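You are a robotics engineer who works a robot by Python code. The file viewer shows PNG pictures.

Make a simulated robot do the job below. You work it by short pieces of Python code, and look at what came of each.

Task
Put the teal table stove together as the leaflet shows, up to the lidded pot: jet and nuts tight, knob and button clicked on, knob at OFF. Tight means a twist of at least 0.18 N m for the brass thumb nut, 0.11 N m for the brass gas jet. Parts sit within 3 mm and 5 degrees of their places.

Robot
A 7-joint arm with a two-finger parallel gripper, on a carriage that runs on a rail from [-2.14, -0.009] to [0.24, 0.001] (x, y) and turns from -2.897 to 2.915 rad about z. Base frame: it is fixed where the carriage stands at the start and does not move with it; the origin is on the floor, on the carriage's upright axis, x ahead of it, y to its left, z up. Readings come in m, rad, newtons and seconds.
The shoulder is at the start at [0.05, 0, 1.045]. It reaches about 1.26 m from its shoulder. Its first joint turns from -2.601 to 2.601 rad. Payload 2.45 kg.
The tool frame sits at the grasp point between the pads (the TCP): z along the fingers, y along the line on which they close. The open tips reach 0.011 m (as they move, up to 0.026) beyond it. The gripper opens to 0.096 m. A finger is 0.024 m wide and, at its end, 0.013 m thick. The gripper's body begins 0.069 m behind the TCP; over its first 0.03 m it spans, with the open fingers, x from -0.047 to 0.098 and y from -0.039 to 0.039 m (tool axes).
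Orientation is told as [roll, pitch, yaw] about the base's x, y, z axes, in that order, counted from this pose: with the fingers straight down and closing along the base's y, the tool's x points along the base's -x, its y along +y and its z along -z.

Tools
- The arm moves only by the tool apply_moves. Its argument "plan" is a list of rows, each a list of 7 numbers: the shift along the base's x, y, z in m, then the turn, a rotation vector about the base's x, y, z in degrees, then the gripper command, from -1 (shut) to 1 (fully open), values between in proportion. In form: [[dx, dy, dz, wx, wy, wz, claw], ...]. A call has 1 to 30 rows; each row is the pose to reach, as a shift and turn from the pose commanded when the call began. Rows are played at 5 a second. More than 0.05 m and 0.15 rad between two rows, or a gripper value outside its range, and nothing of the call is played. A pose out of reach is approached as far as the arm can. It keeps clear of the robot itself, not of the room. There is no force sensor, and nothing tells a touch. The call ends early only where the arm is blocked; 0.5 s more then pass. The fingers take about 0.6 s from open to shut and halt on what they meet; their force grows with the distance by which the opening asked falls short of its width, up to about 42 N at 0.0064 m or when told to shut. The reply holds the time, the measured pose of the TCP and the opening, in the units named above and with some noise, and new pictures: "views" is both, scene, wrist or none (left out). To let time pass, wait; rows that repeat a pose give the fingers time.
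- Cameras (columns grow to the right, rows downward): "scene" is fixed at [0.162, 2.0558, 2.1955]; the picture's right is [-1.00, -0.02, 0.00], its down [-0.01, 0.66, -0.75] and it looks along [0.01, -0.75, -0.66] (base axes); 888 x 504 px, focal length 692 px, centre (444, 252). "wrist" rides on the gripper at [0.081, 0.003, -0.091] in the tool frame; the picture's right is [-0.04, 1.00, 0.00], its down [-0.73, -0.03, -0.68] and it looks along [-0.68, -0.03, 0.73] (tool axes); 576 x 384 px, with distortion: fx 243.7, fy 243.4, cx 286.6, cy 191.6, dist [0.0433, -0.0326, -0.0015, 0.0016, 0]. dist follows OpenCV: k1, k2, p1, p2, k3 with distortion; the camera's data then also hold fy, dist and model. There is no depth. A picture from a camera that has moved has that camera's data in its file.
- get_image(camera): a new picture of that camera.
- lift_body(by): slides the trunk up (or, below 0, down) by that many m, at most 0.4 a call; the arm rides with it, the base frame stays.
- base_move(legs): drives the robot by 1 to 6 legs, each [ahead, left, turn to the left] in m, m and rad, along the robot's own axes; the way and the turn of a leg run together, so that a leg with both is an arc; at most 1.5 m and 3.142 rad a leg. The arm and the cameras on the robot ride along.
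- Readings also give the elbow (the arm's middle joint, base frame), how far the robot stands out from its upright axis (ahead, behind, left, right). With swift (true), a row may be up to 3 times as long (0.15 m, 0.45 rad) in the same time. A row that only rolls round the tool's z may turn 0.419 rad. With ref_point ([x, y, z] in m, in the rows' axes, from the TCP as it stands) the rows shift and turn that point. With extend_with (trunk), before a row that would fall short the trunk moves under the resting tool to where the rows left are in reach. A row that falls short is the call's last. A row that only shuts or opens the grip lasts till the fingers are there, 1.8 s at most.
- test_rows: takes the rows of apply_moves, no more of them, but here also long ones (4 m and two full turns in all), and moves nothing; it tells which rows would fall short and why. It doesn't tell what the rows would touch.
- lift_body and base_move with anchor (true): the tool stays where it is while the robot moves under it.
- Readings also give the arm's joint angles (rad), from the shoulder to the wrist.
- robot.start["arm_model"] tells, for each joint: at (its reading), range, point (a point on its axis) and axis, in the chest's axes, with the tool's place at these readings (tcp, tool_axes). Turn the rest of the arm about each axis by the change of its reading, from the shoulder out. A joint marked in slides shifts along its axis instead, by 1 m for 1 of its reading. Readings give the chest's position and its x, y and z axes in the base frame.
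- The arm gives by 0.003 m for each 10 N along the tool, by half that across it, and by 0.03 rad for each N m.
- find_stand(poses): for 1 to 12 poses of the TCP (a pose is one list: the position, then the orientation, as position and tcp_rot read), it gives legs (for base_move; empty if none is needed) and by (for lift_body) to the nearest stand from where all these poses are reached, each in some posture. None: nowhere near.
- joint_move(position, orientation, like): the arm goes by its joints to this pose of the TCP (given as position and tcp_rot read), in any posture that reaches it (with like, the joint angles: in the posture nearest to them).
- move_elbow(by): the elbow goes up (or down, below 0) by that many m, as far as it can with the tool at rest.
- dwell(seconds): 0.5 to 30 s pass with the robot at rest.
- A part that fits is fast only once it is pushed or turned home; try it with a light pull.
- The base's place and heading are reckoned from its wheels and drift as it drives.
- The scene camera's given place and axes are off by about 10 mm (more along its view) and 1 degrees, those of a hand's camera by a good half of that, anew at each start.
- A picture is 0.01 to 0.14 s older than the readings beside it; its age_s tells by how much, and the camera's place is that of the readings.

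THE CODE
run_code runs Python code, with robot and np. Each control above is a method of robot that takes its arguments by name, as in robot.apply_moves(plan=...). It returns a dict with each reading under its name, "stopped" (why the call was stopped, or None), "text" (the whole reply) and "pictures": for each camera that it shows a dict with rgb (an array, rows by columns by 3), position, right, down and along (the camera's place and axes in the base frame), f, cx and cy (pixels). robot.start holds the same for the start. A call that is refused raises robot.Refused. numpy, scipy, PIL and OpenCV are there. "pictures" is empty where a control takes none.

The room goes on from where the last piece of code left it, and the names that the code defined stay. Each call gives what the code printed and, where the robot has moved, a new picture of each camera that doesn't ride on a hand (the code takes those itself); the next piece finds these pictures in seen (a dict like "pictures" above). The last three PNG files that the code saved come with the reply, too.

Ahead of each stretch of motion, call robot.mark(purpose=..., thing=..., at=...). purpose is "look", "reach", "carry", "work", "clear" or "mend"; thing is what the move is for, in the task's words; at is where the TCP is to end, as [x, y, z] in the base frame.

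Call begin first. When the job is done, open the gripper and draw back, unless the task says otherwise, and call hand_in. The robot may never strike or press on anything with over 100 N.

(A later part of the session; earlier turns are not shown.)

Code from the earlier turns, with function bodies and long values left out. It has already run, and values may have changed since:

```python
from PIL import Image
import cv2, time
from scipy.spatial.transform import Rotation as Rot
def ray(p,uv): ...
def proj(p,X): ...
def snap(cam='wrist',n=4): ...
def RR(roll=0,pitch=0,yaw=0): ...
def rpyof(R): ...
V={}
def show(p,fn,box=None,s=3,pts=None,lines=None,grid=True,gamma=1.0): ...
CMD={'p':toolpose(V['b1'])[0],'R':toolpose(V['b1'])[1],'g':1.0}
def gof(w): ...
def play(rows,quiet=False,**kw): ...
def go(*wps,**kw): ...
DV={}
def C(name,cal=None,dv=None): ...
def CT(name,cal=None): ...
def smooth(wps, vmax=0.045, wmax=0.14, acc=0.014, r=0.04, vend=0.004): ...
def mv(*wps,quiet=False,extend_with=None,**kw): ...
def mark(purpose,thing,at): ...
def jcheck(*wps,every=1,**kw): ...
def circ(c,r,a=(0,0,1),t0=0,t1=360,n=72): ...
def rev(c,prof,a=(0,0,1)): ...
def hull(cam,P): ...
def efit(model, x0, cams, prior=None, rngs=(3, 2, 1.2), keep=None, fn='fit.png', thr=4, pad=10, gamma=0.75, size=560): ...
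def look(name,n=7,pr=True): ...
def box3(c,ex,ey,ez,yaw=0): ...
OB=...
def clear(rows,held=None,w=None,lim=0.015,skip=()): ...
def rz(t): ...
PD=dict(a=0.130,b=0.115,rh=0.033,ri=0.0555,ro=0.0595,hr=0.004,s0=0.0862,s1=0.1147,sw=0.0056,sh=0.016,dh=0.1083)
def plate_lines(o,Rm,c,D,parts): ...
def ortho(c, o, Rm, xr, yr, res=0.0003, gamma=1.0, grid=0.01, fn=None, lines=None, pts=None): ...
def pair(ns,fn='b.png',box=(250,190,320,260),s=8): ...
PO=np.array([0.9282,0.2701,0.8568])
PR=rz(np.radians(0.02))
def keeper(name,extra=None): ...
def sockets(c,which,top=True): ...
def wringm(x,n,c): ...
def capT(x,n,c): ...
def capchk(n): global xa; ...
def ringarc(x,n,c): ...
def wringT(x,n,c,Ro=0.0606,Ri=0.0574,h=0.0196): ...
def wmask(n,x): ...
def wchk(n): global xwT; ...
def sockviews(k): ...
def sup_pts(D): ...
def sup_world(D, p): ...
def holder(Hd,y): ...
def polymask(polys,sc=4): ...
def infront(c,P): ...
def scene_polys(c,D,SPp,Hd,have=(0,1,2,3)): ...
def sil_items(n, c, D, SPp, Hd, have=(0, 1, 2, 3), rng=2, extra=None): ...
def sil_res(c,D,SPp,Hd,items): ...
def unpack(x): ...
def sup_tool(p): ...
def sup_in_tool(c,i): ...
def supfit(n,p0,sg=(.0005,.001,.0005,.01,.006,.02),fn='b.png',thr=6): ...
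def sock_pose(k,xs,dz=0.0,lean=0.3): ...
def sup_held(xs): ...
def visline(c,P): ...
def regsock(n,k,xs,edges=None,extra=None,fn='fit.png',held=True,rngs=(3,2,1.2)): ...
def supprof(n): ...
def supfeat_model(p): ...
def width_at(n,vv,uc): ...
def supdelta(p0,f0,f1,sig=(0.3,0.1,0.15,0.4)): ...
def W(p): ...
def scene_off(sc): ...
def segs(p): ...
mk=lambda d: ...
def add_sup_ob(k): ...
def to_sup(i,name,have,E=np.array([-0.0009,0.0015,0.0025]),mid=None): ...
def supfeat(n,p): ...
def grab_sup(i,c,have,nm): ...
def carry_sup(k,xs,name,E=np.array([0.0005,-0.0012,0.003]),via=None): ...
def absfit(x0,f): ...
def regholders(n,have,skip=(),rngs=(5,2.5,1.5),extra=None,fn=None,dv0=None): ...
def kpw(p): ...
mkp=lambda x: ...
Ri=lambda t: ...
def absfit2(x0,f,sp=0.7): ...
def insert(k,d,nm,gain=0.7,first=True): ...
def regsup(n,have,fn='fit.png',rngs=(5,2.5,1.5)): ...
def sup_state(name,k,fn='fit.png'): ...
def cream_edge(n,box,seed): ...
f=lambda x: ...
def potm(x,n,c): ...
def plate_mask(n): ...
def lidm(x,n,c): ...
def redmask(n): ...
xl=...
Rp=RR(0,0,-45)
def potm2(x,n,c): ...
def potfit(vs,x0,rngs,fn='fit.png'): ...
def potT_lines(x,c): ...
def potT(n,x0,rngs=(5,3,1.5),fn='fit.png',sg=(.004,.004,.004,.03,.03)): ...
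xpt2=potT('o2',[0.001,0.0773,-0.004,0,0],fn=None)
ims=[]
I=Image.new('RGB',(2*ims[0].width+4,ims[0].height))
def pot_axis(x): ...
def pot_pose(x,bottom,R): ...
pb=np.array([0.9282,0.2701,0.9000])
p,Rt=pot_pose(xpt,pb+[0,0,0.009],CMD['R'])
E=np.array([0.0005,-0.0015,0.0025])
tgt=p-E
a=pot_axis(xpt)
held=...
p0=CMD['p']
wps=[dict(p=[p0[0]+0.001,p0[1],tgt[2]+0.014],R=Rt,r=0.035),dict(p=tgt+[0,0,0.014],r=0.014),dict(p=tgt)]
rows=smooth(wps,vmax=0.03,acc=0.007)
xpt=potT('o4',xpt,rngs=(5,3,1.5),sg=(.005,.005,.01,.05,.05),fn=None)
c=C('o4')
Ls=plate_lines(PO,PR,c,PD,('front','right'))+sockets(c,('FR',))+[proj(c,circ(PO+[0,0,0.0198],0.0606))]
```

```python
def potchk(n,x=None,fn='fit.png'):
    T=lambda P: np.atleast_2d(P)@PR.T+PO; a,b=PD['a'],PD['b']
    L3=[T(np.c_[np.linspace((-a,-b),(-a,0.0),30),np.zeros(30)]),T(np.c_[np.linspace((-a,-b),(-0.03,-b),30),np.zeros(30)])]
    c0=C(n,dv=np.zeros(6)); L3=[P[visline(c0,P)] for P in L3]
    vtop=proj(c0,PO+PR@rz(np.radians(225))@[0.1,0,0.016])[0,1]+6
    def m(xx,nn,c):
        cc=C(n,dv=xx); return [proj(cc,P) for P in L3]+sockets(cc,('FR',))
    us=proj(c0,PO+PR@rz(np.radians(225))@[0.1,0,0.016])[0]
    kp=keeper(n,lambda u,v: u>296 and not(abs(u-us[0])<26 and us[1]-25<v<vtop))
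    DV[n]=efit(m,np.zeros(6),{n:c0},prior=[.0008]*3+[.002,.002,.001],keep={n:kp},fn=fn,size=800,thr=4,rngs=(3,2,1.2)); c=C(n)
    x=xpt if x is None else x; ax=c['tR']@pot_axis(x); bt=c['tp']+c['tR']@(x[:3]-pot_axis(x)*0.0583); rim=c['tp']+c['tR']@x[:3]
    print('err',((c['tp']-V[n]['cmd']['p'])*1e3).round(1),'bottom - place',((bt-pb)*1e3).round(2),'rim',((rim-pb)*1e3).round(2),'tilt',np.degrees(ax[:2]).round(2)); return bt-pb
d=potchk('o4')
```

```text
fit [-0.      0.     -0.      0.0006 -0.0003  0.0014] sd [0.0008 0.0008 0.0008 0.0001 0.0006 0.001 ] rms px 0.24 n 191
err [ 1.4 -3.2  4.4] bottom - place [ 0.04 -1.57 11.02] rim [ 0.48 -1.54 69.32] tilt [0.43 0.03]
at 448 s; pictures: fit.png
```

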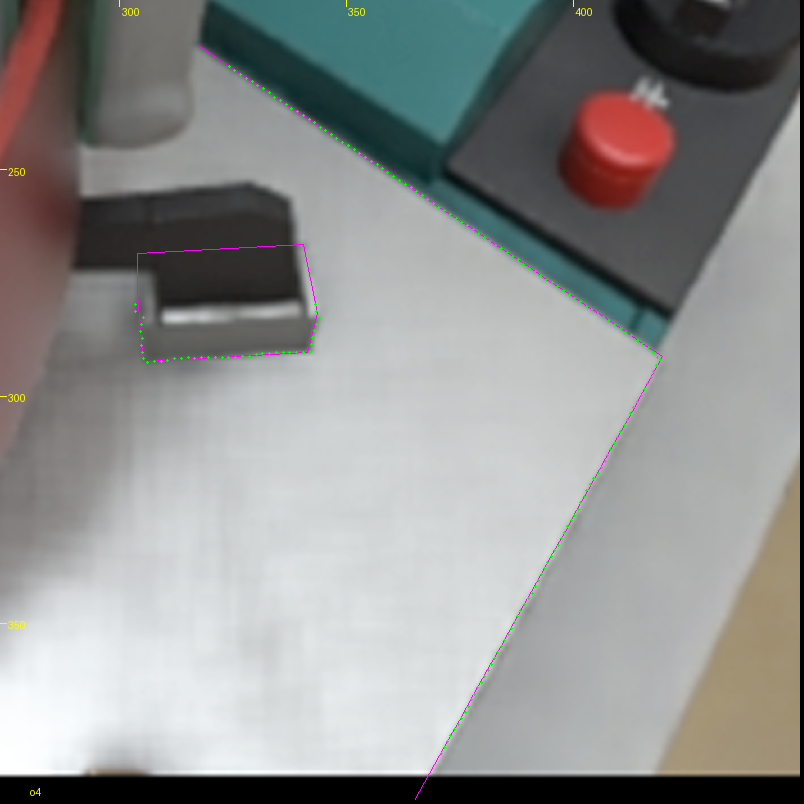

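```python
mv(dict(p=CMD['p']+[0,0.001,-0.007]),vmax=0.004)
look('o5',pr=False); xpt=potT('o5',xpt,rngs=(3,1.5),sg=(.005,.005,.01,.05,.05),fn=None); d=potchk('o5',fn=None)
```

```text
t 449.2 cmd [0.8715 0.2216 0.9536] [  3.56  -0.62 -45.02] read [0.8708, 0.2188, 0.9576] [  3.5   -0.4  -44.75] w 0.0054 q [-0.326, 1.679, 0.096, 0.096, 0.019, -1.621, 1.114]
pot rim centre in tool mm [-3.43 75.72  0.22] tilt deg [-0.79  3.75] rms 0.52 226
fit [-0.0001  0.     -0.      0.0008 -0.0009  0.0006] sd [0.0008 0.0008 0.0008 0.0001 0.0006 0.001 ] rms px 0.24 n 197
err [ 0.5 -2.9  4.5] bottom - place [-0.95 -0.18  4.09] rim [-0.49 -0.13 62.39] tilt [0.46 0.04]
at 449 s; pictures: scene
```

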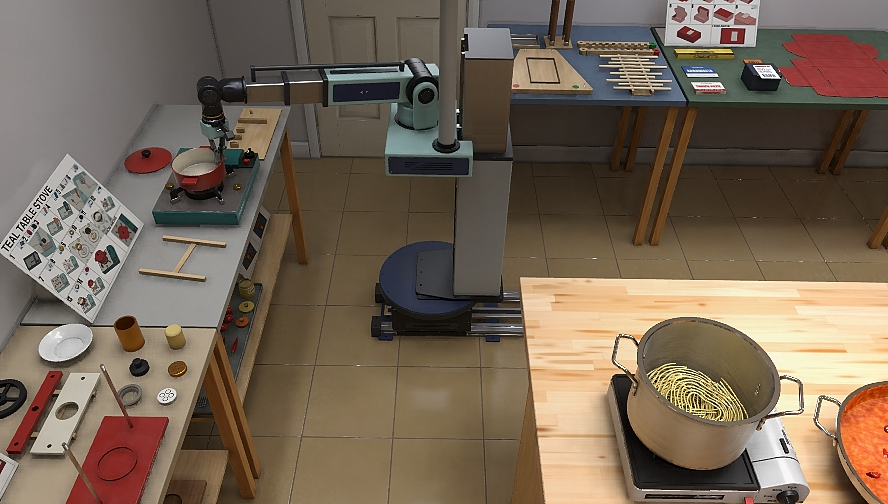

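```python
mv(dict(p=CMD['p']+[0.0004,0.0,-0.0055]),vmax=0.003)
look('o6',pr=False); xpt=potT('o6',xpt,rngs=(3,1.5),sg=(.005,.005,.01,.05,.05),fn=None); d=potchk('o6',fn=None)
```

```text
t 449.8 cmd [0.8719 0.2216 0.9481] [  3.56  -0.62 -45.02] read [0.8712, 0.2189, 0.9546] [  3.72  -0.46 -44.92] w 0.0054 q [-0.326, 1.674, 0.094, 0.094, 0.021, -1.609, 1.114]
pot rim centre in tool mm [-3.43 75.66  0.12] tilt deg [-0.79  3.69] rms 0.53 223
fit [-0.      0.      0.      0.0012 -0.0005  0.001 ] sd [0.0008 0.0008 0.0008 0.0001 0.0006 0.001 ] rms px 0.22 n 198
err [-0.2 -2.1  7.5] bottom - place [-0.94  0.86  2.23] rim [-0.82  0.58 60.53] tilt [ 0.11 -0.28]
at 450 s; pictures: scene
```

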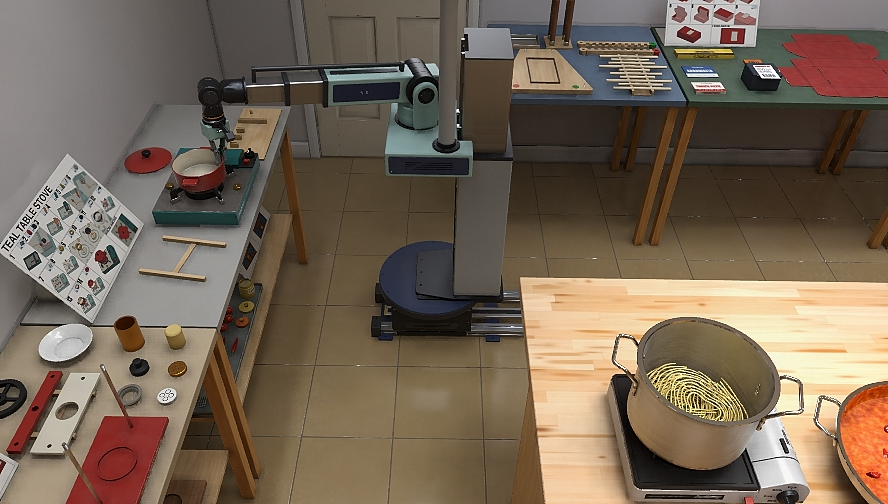

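```python
mark('clear','pot',CMD['p']+[0,0,0.05])
go(dict(g=gof(0.026)))
look('o7',pr=False); xq=potT('o7',xpt+[0,0,-0.003,0,0],rngs=(6,3,1.5),sg=(.005,.005,.01,.02,.02),fn='a.png'); d=potchk('o7',xq,fn=None)
```

```text
t 450.3 cmd [0.8719 0.2216 0.9481] [  3.56  -0.62 -45.02] read [0.8715, 0.2193, 0.9515] [  3.72  -0.46 -44.92] w 0.0258 q [-0.326, 1.669, 0.094, 0.094, 0.021, -1.606, 1.114]
pot rim centre in tool mm [-3.69 76.33 -2.4 ] tilt deg [-0.37  3.58] rms 0.61 286
fit [-0.      0.      0.      0.0012 -0.0004  0.0002] sd [0.0008 0.0008 0.0008 0.0001 0.0005 0.0007] rms px 0.19 n 190
err [-0.1 -2.1  3.5] bottom - place [0.14 0.63 0.72] rim [-0.12  0.63 59.02] tilt [-0.26 -0.  ]
at 450 s; pictures: scene, a.png
```

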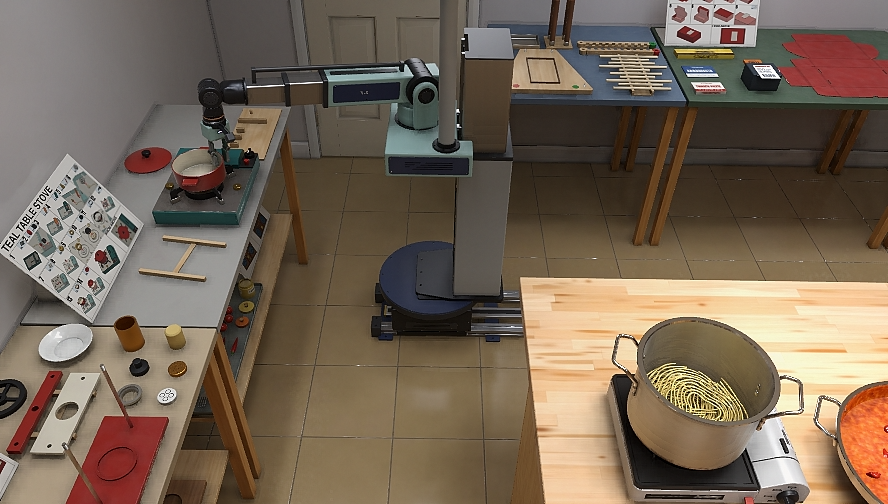

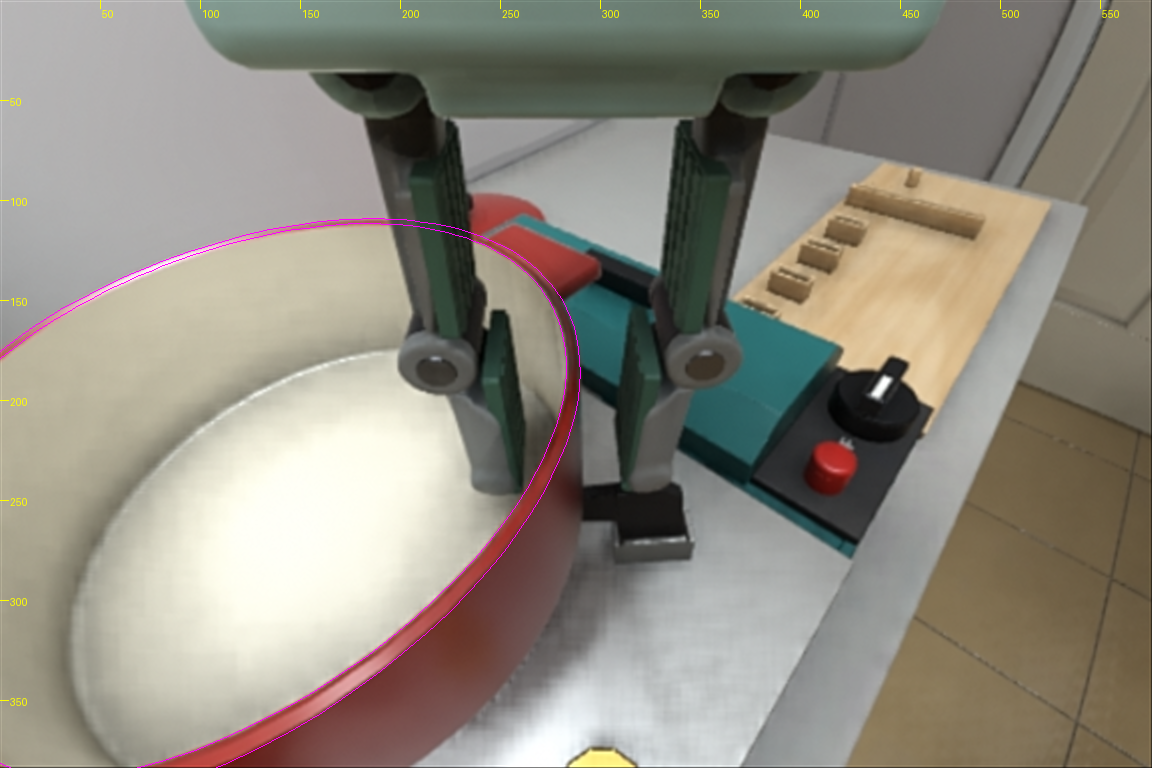

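```python
POT=np.array([0.9282,0.2707,0.9590]); OB['pot']=('c',0.9282,0.2707,0.079,0.959); OB['poth']=('b',0.907,0.949,0.169,0.372,0.952)
lg=np.array([1.1944,0.0411,0.8537]); E=np.array([-0.001,-0.0015,0.0025]); tgt=lg+[0,0,0.032]-E
wps=[dict(p=CMD['p']+[0,0,0.062],r=0.02),dict(p=[1.08,0.10,1.0],R=Rp,g=gof(0.05),r=0.08),dict(p=tgt+[-0.004,0.002,0.035],r=0.03),dict(p=tgt)]
rows=smooth(wps,acc=0.012); clear(rows,lim=0.025); jcheck(*wps)
mark('reach','lid',lg)
play(rows); look('l1')
c=C('l1')
x=efit(lidm,xl,{'l1':c},keep={'l1':keeper('l1')},thr=9,size=900,rngs=(4,2,1.2),prior=[.004,.004,.0003,.001,.005,.0005,.001,.001]); print((x-xl)*1e3)
```

```text
clearance mm (row of 14): {'pot': (-24.0, 0), 'poth': (6.5, 0), 'lidk': (23.2, 13)}
14 rows; min [-0.33  1.57  0.1   0.1   0.   -1.7   0.83] max [-0.04  1.75  0.24  0.24  0.02 -1.57  1.12] end [-0.04  1.57  0.24  0.24  0.   -1.57  0.83] OK max step [0.04 0.05 0.02 0.02 0.   0.05 0.04]
t 453.6 cmd [1.1954 0.0426 0.8832] [  0.   0. -45.] read [1.1931, 0.0369, 0.8853] [  0.    -0.11 -44.81] w 0.0497 q [-0.037, 1.569, 0.243, 0.243, 0.0, -1.569, 0.82]
l1 pose [1.1932 0.0389 0.8856] [  0.01  -0.05 -44.81] err mm [-2.2 -3.7  2.4] deg [-0.03 -0.05  0.19] spread [0.7 1.4 1.9]
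fit [1.1946 0.0419 0.0785 0.01   0.012  0.0144 0.032  0.0419] sd [0.0002 0.0002 0.0003 0.0006 0.005  0.0002 0.0008 0.0006] rms px 0.19 n 384
[ 0.2142  0.7652  0.0219  0.7794  0.      0.0316 -0.3727  0.0297]
at 454 s; pictures: scene, fit.png
```

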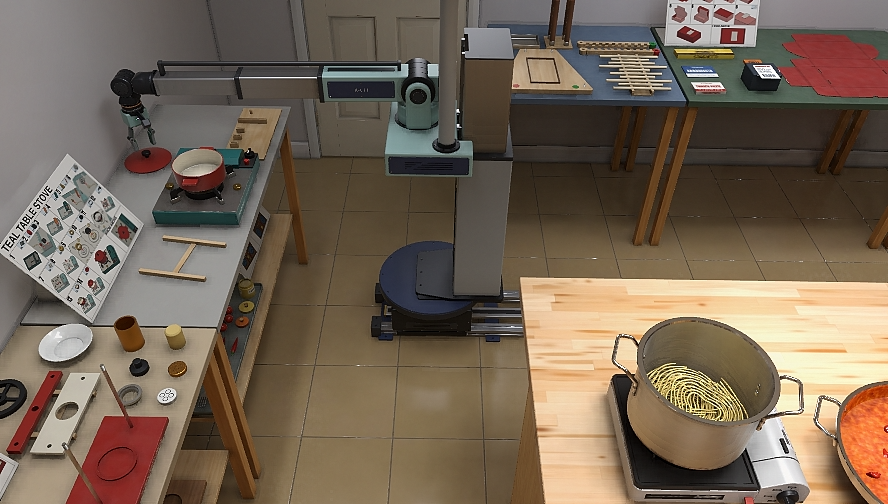

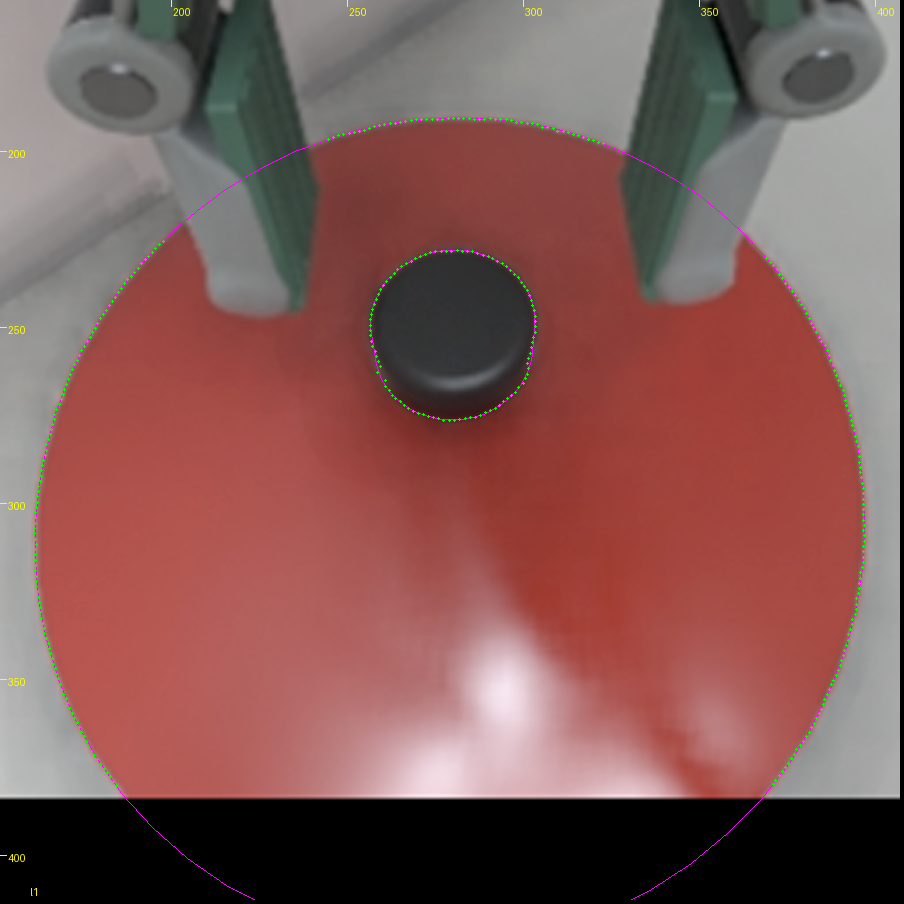

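```python
xl=x
cw=C('w1'); o,dr=ray(cw,(121,110.3)); ctr=np.array([1.1944,0.0411]); t=((ctr-o[:2])@dr[:2])/(dr[:2]@dr[:2])-0.006/np.linalg.norm(dr[:2]); print('stem base',o+dr*t)
def lidT(x,n,c):
    a=pot_axis(x); b=np.array(x[:3])   # b = centre of the rim's top edge
    return [hull(c,rev(b,[(0.0785,0),(0.0785,-0.0003)],a)),hull(c,rev(b,[(0.0144,0.0222),(0.0144,0.0312),(0.0134,0.0322)],a))]
mv(dict(p=CMD['p']+[0.0008,0.0019,-0.015],r=0.01),dict(p=CMD['p']+[0.0008,0.0019,-0.0305]),vmax=0.016)
look('l2'); c=C('l2'); x0=c['tR'].T@(np.array([xl[0],xl[1],0.809])-c['tp'])
xL=efit(lidT,[*x0,0,0],{'l2':CT('l2')},keep={'l2':keeper('l2')},thr=9,size=800,rngs=(5,2,1.2),prior=[.004,.004,.004,.02,.02])
```

```text
stem base [1.1888 0.0386 0.8199]
t 454.6 cmd [1.1962 0.0445 0.8527] [  0.   0. -45.] read [1.1949, 0.0399, 0.8565] [  0.    -0.11 -44.81] w 0.0497 q [-0.038, 1.538, 0.244, 0.244, 0.0, -1.536, 0.824]
l2 pose [1.195  0.0413 0.8563] [  0.09  -0.08 -44.92] err mm [-1.2 -3.2  3.6] deg [ 0.01 -0.12  0.08] spread [0.8 1.9 1.3]
fit [ 0.0001  0.0005  0.0462 -0.0004  0.0007] sd [0.0001 0.0001 0.0001 0.0025 0.0022] rms px 0.21 n 440
at 455 s; pictures: scene, fit.png
```

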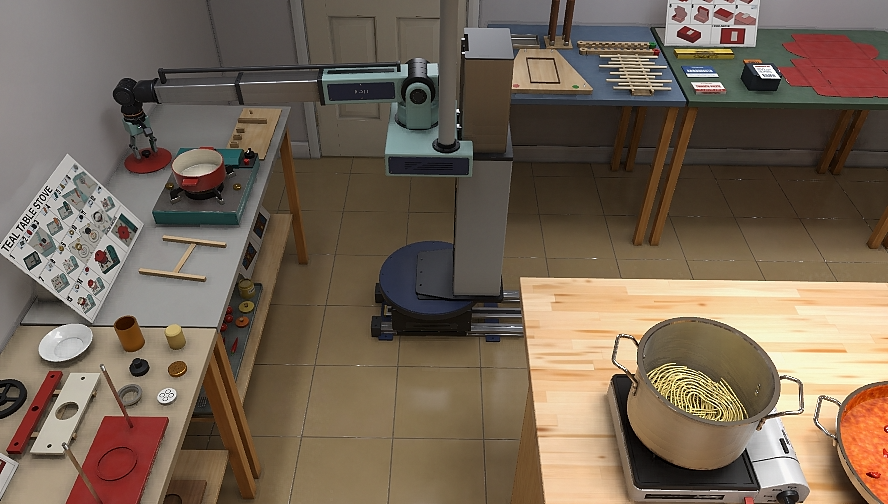

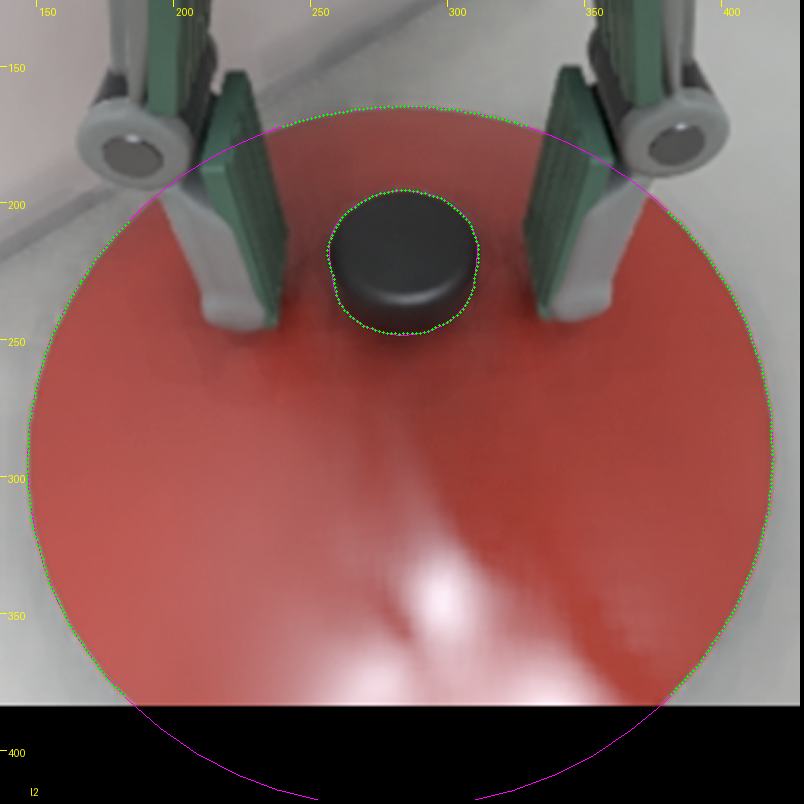

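```python
p=CMD['p']+[0,0,-0.004]
play([(p,CMD['R'],CMD['g']),(p,CMD['R'],gof(0.016))])
mark('carry','lid',[0.9282,0.2707,1.004])
mv(dict(p=CMD['p']+[0,0,0.022]),vmax=0.01)
look('l3')
xL=efit(lidT,xL+[0,0,-0.004,0,0],{'l3':CT('l3')},keep={'l3':keeper('l3')},thr=9,size=800,rngs=(6,3,1.2),prior=[.004,.004,.004,.05,.05])
```

```text
t 455.4 cmd [1.1962 0.0445 0.8487] [  0.   0. -45.] read [1.1944, 0.041, 0.8528] [  0.06  -0.11 -44.81] w 0.0295 q [-0.038, 1.532, 0.244, 0.244, 0.0, -1.532, 0.824]
t 456.5 cmd [1.1962 0.0445 0.8707] [  0.   0. -45.] read [1.1944, 0.0408, 0.8738] [  0.    -0.11 -44.81] w 0.0295 q [-0.04, 1.557, 0.244, 0.244, 0.0, -1.555, 0.826]
l3 pose [1.1946 0.0425 0.8739] [  0.02  -0.06 -44.84] err mm [-1.6 -2.   3.2] deg [-0.03 -0.06  0.16] spread [1.8 1.1 2. ]
fit [-0.0003 -0.0001  0.042  -0.0028  0.0026] sd [0.0001 0.0001 0.0001 0.0028 0.003 ] rms px 0.19 n 370
at 456 s; pictures: scene, fit.png
```

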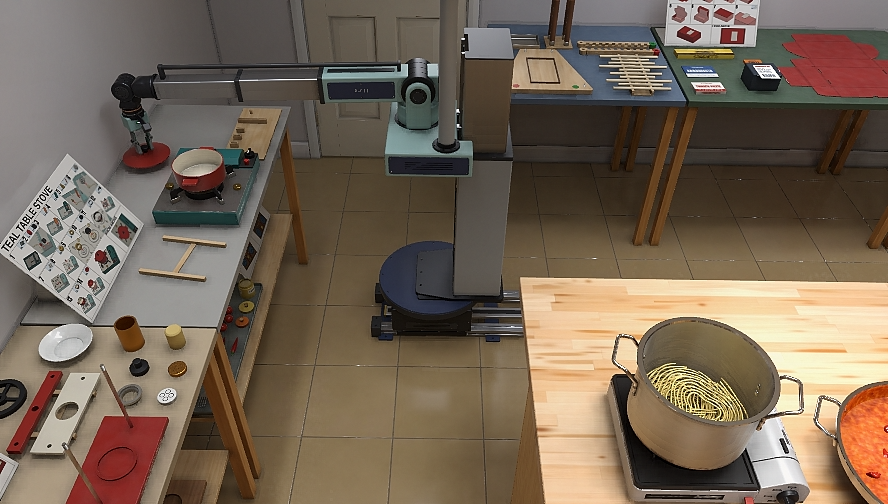

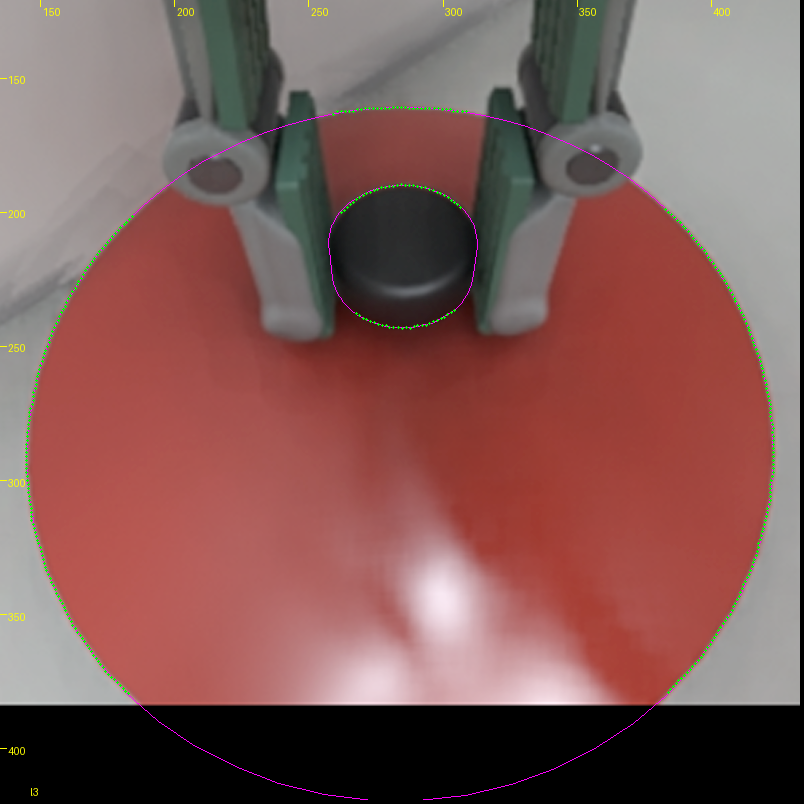

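```python
OB.pop('lid',None); OB.pop('lidk',None)
Rl=CMD['R']; held=np.vstack([rev(xL[:3],[(0.0785,0),(0.075,-0.01),(0.04,-0.003)],(0,0,-1))])
E=np.array([0.0003,-0.002,0.0035]); tgt=POT+[0,0,0.020]-Rl@xL[:3]-E
wps=[dict(p=[1.175,0.06,0.99],r=0.06),dict(p=[1.08,0.145,1.04],r=0.05),dict(p=tgt+[0,0,0.022],r=0.02),dict(p=tgt)]
rows=smooth(wps,vmax=0.04,acc=0.009); clear(rows,held=held,w=0.03,lim=0.025); jcheck(*wps)
play(rows); look('l4')
xL=efit(lidT,xL,{'l4':CT('l4')},keep={'l4':keeper('l4')},thr=9,rngs=(3,1.2),prior=[.004,.004,.004,.02,.02],fn=None)
c=C('l4'); T=lambda P: np.atleast_2d(P)@PR.T+PO; a_,b_=PD['a'],PD['b']
EDG=[T(np.c_[np.linspace(p,q,60),np.zeros(60)]) for p,q in [((-a_,-b_),(a_,-b_)),((-a_,-b_),(-a_,b_)),((a_,-b_),(a_,b_)),((-a_,b_),(a_,b_))]]
show(V['l4'],'a.png',None,2,lines=[proj(c,P[visline(c,P)]) for P in EDG if visline(c,P).sum()>1]+sockets(c,('FR','RL'))+[proj(c,circ(POT,0.079))])
```

```text
clearance mm (row of 16): {'held:pot': (9.0, 15), 'held:poth': (16.0, 15)}
14 rows; min [-0.38  1.57  0.14  0.14  0.   -1.77  0.83] max [-0.05  1.77  0.24  0.24  0.   -1.57  1.17] end [-0.38  1.75  0.14  0.14  0.   -1.75  1.17] OK max step [0.05 0.04 0.01 0.01 0.   0.04 0.05]
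t 460.0 cmd [0.9278 0.273  1.0175] [  0.   0. -45.] read [0.9273, 0.2695, 1.0202] [  0.06  -0.06 -44.92] w 0.0295 q [-0.375, 1.752, 0.141, 0.141, 0.0, -1.751, 1.159]
l4 pose [0.9266 0.2712 1.0207] [  0.08  -0.02 -44.84] err mm [-1.2 -1.7  3.2] deg [ 0.04 -0.08  0.16] spread [1.1 0.9 2.4]
fit [-0.0003 -0.      0.0419 -0.0034  0.0052] sd [0.0001 0.0001 0.0001 0.0034 0.0032] rms px 0.22 n 346
at 460 s; pictures: scene, a.png
```

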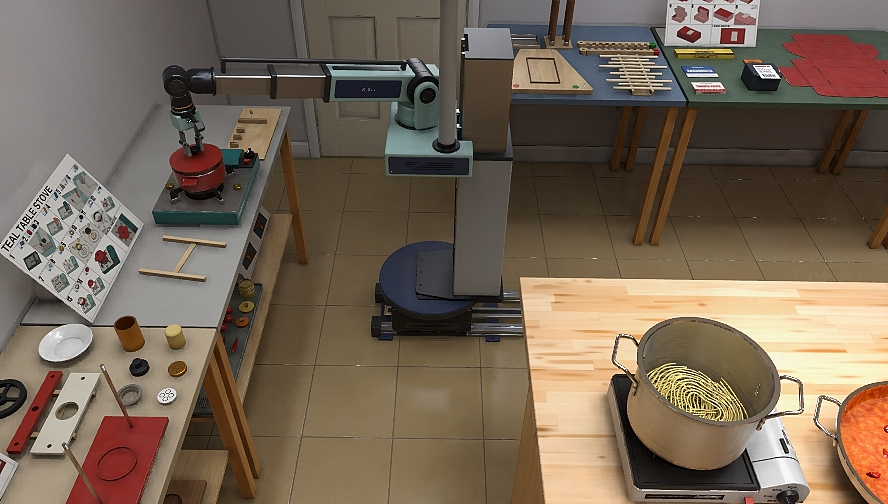

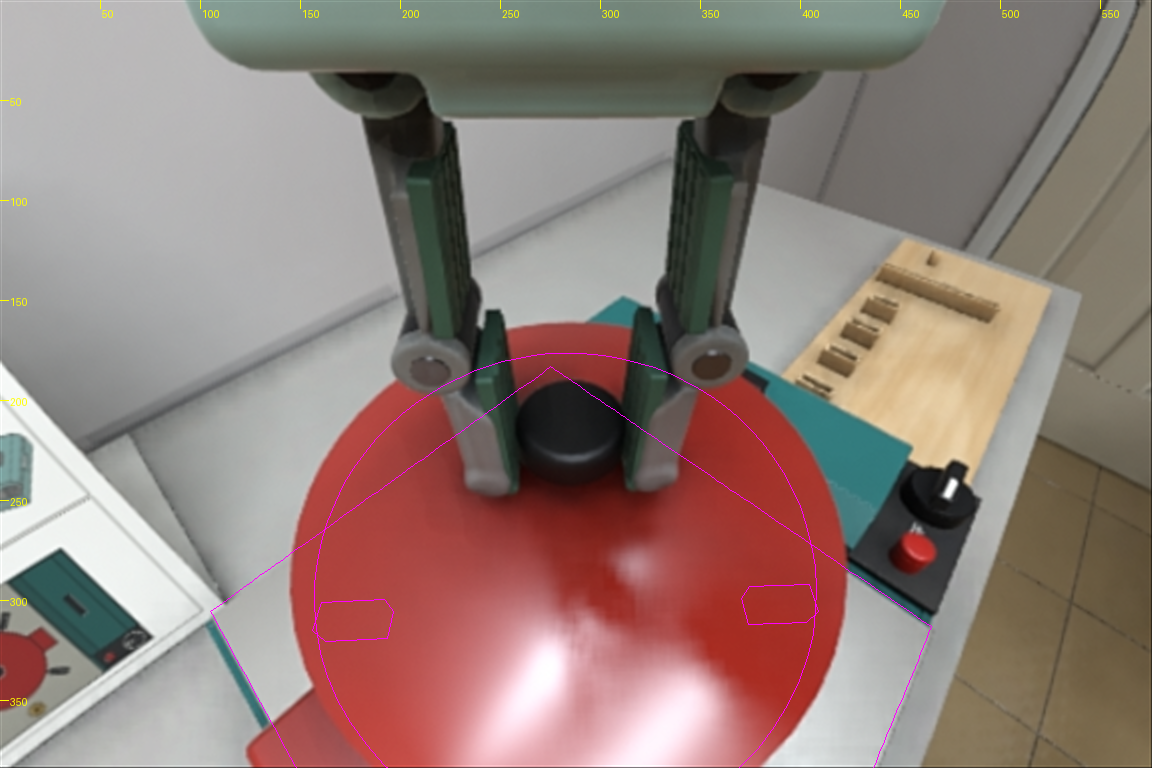

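```python
def lidchk(n,x=None,fn='fit.png'):
    x=xL if x is None else x; c0=C(n,dv=np.zeros(6)); L3=[P[visline(c0,P)] for P in EDG if visline(c0,P).sum()>1]
    M=polymask([lidT(x,n,CT(n))[0],hull(c0,box3([POT[0],POT[1],0.943],[-0.021,0.021],[-0.102,0.102],[0,0.009]))],1); M=cv2.dilate(M,np.ones((9,9),np.uint8))
    DV[n]=efit(lambda xx,nn,c:[proj(C(n,dv=xx),P) for P in L3],np.zeros(6),{n:c0},prior=[.0008]*3+[.002,.002,.001],keep={n:keeper(n,lambda u,v:not M[int(v),int(u)] and v>255)},fn=fn,size=1000,thr=3,rngs=(2.5,1.5,1)); c=C(n)
    b=c['tp']+c['tR']@x[:3]; ax=c['tR']@pot_axis(x)
    print('err',((c['tp']-V[n]['cmd']['p'])*1e3).round(1),'lid rim top - pot rim',((b-POT)*1e3).round(2),'tilt',np.degrees(ax[:2]).round(2)); return b-POT
d=lidchk('l4')
ortho(C('l4'),POT-[0,0,0.008],np.eye(3),(-0.035,0.035),(0.06,0.115),res=0.0001,gamma=0.7,grid=0.005,fn='b.png')
```

```text
fit [ 0.     -0.0001 -0.0007  0.0009 -0.0007  0.0006] sd [0.0008 0.0008 0.0014 0.0003 0.0003 0.0003] rms px 0.25 n 141
err [-0.3 -2.4  3.8] lid rim top - pot rim [-0.51 -0.34 20.33] tilt [0.27 0.03]
at 460 s; pictures: fit.png, b.png
```

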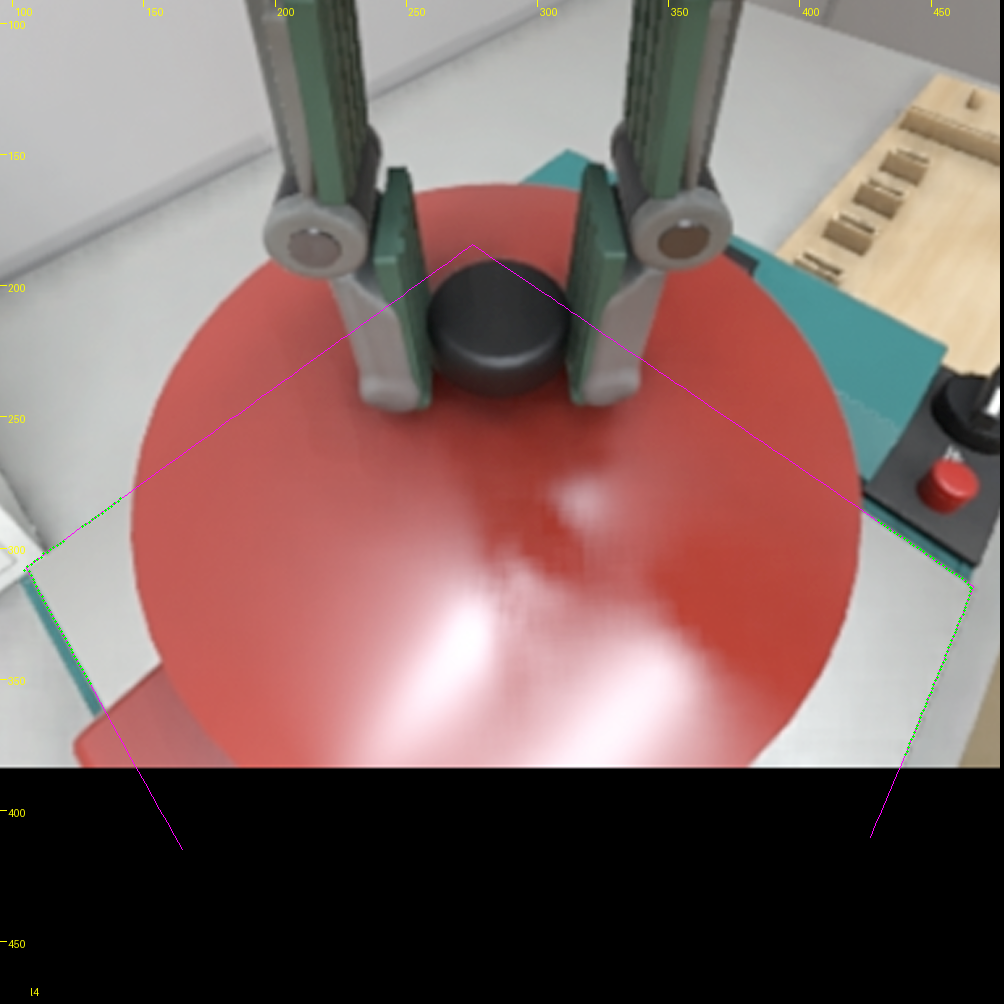

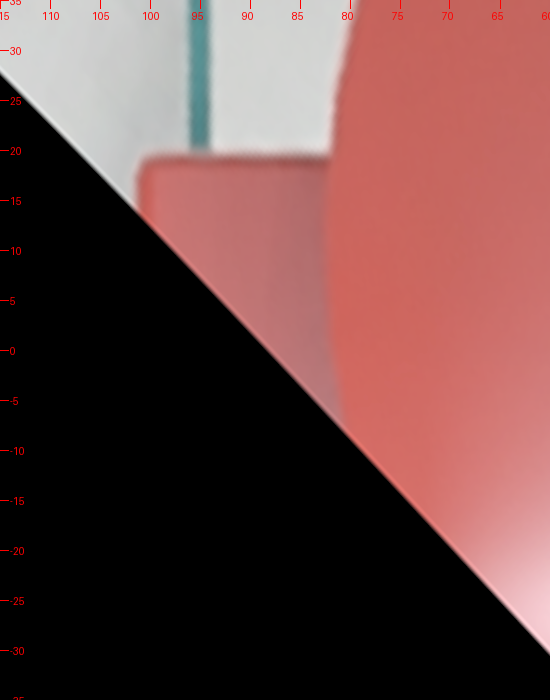

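```python
mv(dict(p=CMD['p']+[0.0003,0.0002,-0.008]),vmax=0.004)
look('l5',pr=False); d=lidchk('l5',fn=None)
```

```text
t 461.0 cmd [0.9281 0.2732 1.0095] [  0.   0. -45.] read [0.9287, 0.2709, 1.0131] [ -0.06  -0.06 -44.81] w 0.0295 q [-0.374, 1.74, 0.14, 0.14, 0.0, -1.74, 1.159]
fit [ 0.     -0.0001 -0.0014  0.0005 -0.0005  0.0008] sd [0.0008 0.0008 0.0014 0.0003 0.0002 0.0003] rms px 0.3 n 153
err [-0.3 -2.6  3.6] lid rim top - pot rim [-0.2  -0.34 12.13] tilt [0.31 0.11]
at 461 s; pictures: scene
```

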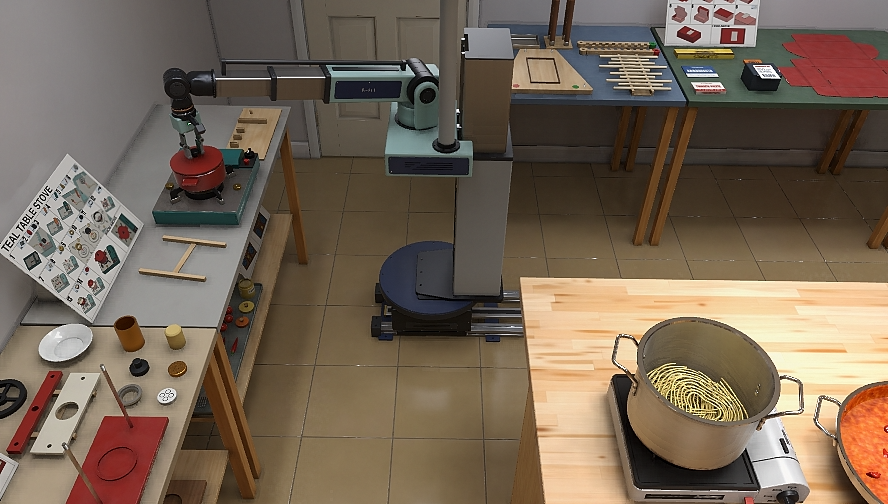

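```python
mv(dict(p=CMD['p']+[0.0001,0.0001,-0.0065]),vmax=0.003)
look('l6',pr=False); xL=efit(lidT,xL,{'l6':CT('l6')},keep={'l6':keeper('l6')},thr=9,rngs=(3,1.2),prior=[.004,.004,.004,.03,.03],fn=None); d=lidchk('l6',fn=None)
```

```text
t 461.9 cmd [0.9282 0.2733 1.003 ] [  0.   0. -45.] read [0.928, 0.2702, 1.0059] [ -0.06  -0.06 -44.81] w 0.0295 q [-0.375, 1.733, 0.14, 0.14, 0.0, -1.731, 1.159]
fit [-0.0002 -0.      0.0419 -0.0028  0.0053] sd [0.0001 0.0001 0.0001 0.003  0.0032] rms px 0.21 n 357
fit [ 0.     -0.0001 -0.0005 -0.0002 -0.0008  0.0007] sd [0.0008 0.0008 0.0012 0.0002 0.0002 0.0003] rms px 0.21 n 162
err [-0.8 -2.6  4.1] lid rim top - pot rim [-0.59 -0.25  6.15] tilt [0.27 0.08]
at 462 s; pictures: scene
```

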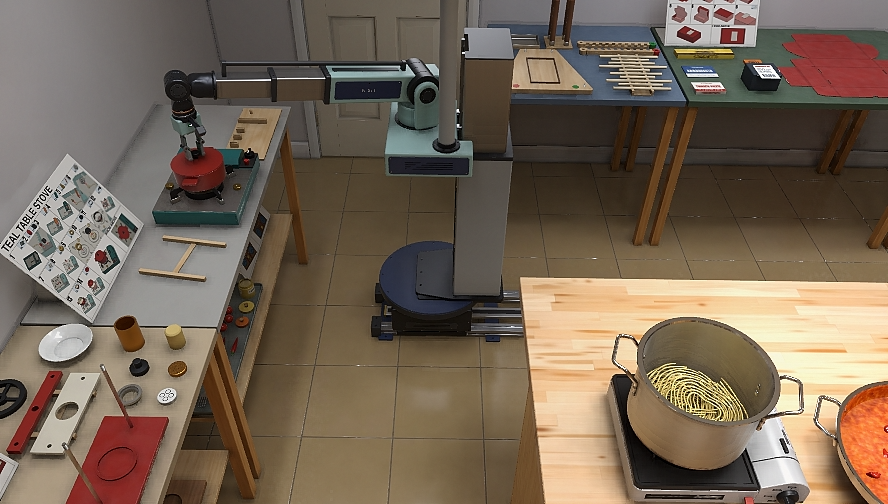

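```python
mv(dict(p=CMD['p']+[0.0001,0.0,-0.004]),vmax=0.003)
look('l7',pr=False); xL=efit(lidT,xL,{'l7':CT('l7')},keep={'l7':keeper('l7')},thr=9,rngs=(3,1.2),prior=[.004,.004,.004,.03,.03],fn=None); d=lidchk('l7',fn=None)
if d[2]<0.005:
    mark('clear','lid',[0.86,0.27,1.08])
    go(dict(g=gof(0.055)))
    look('l8',pr=False); xL2=efit(lidT,xL,{'l8':CT('l8')},keep={'l8':keeper('l8')},thr=9,rngs=(5,3,1.2),prior=[.004,.004,.004,.03,.03],fn='b.png',size=800); d=lidchk('l8',xL2,fn=None)
```

```text
t 462.4 cmd [0.9283 0.2733 0.999 ] [  0.   0. -45.] read [0.9275, 0.271, 1.0055] [  0.06  -0.06 -44.81] w 0.0295 q [-0.374, 1.73, 0.14, 0.14, 0.002, -1.73, 1.159]
fit [-0.0002 -0.      0.0419 -0.0027  0.0047] sd [0.0001 0.0001 0.0001 0.003  0.0031] rms px 0.21 n 360
fit [ 0.0001 -0.0001 -0.0016  0.0003 -0.0008  0.0005] sd [0.0008 0.0009 0.0014 0.0002 0.0002 0.0002] rms px 0.37 n 166
err [-0.5 -2.5  6.7] lid rim top - pot rim [-0.27 -0.1   4.69] tilt [0.29 0.05]
t 463.2 cmd [0.9283 0.2733 0.999 ] [  0.   0. -45.] read [0.9293, 0.2708, 1.0042] [ -0.06  -0.06 -44.81] w 0.0551 q [-0.374, 1.728, 0.14, 0.14, 0.0, -1.728, 1.159]
fit [ 0.0006 -0.001   0.04   -0.0013  0.0018] sd [0.0001 0.0001 0.0001 0.0024 0.0021] rms px 0.26 n 454
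fit [ 0.     -0.0001 -0.0003  0.0003 -0.0008  0.    ] sd [0.0008 0.0008 0.001  0.0002 0.0002 0.0002] rms px 0.31 n 163
err [ 0.7 -2.4  4.6] lid rim top - pot rim [-0.32 -0.06  4.61] tilt [0.08 0.01]
at 463 s; pictures: scene, b.png
```

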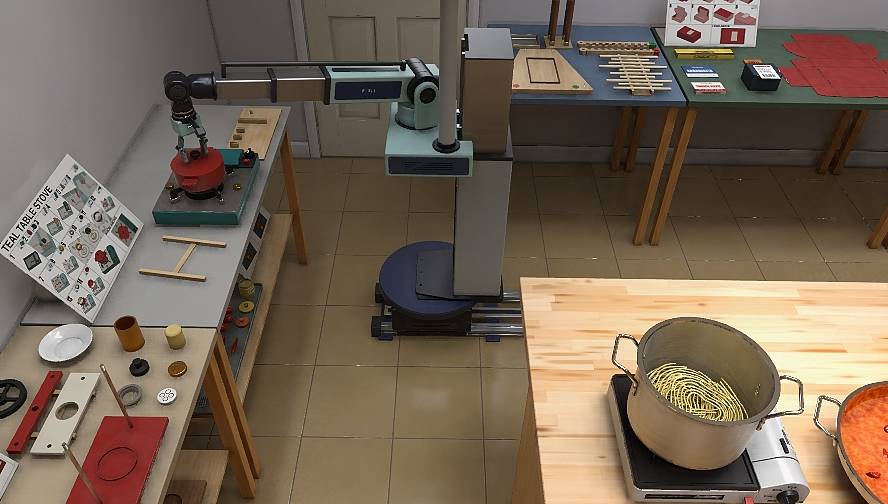

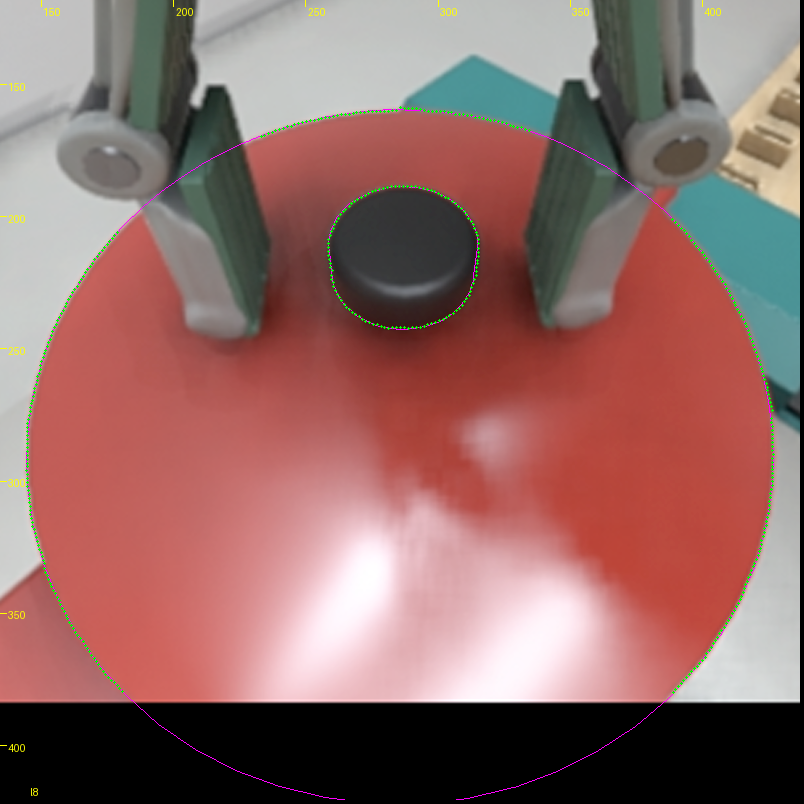

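```python
OB['lid']=('c',0.9282,0.2707,0.079,0.975); OB['lidk']=('c',0.9282,0.2707,0.0145,0.996)
wps=[dict(p=CMD['p']+[0,0,0.06],g=gof(0.07),r=0.03),dict(p=[0.745,0.24,1.06],R=RR(0,0,0),g=1)]
rows=smooth(wps,acc=0.012); clear(rows,lim=0.025); jcheck(*wps)
mark('clear','lid',[0.745,0.24,1.06])
play(rows); look('z1',n=10)
show(V['z1'],'a.png',(120,100,460,384),4,gamma=0.75)
sc=snap('scene',12); show(sc,'b.png',(130,120,290,240),8,gamma=0.75)
```

```text
clearance mm (row of 10): {'lid': (13.2, 0), 'lidk': (13.7, 0)}
10 rows; min [-0.45  1.75  0.06  0.06  0.   -1.87  0.45] max [-0.38  1.87  0.14  0.14  0.   -1.75  1.17] end [-0.45  1.87  0.06  0.06  0.   -1.87  0.45] OK max step [0.01 0.04 0.01 0.01 0.   0.04 0.12]
t 465.6 cmd [0.745 0.24  1.06 ] [ 0.  0. -0.] read [0.7462, 0.2374, 1.0627] [ 0.34 -0.23  0.06] w 0.095 q [-0.44, 1.88, 0.058, 0.058, 0.002, -1.874, 0.442]
z1 pose [0.7452 0.2385 1.0626] [ 0.28 -0.28  0.03] err mm [ 0.2 -1.5  2.6] deg [ 0.28 -0.28  0.03] spread [0.9 0.7 1.5]
at 466 s; pictures: scene, a.png, b.png
```

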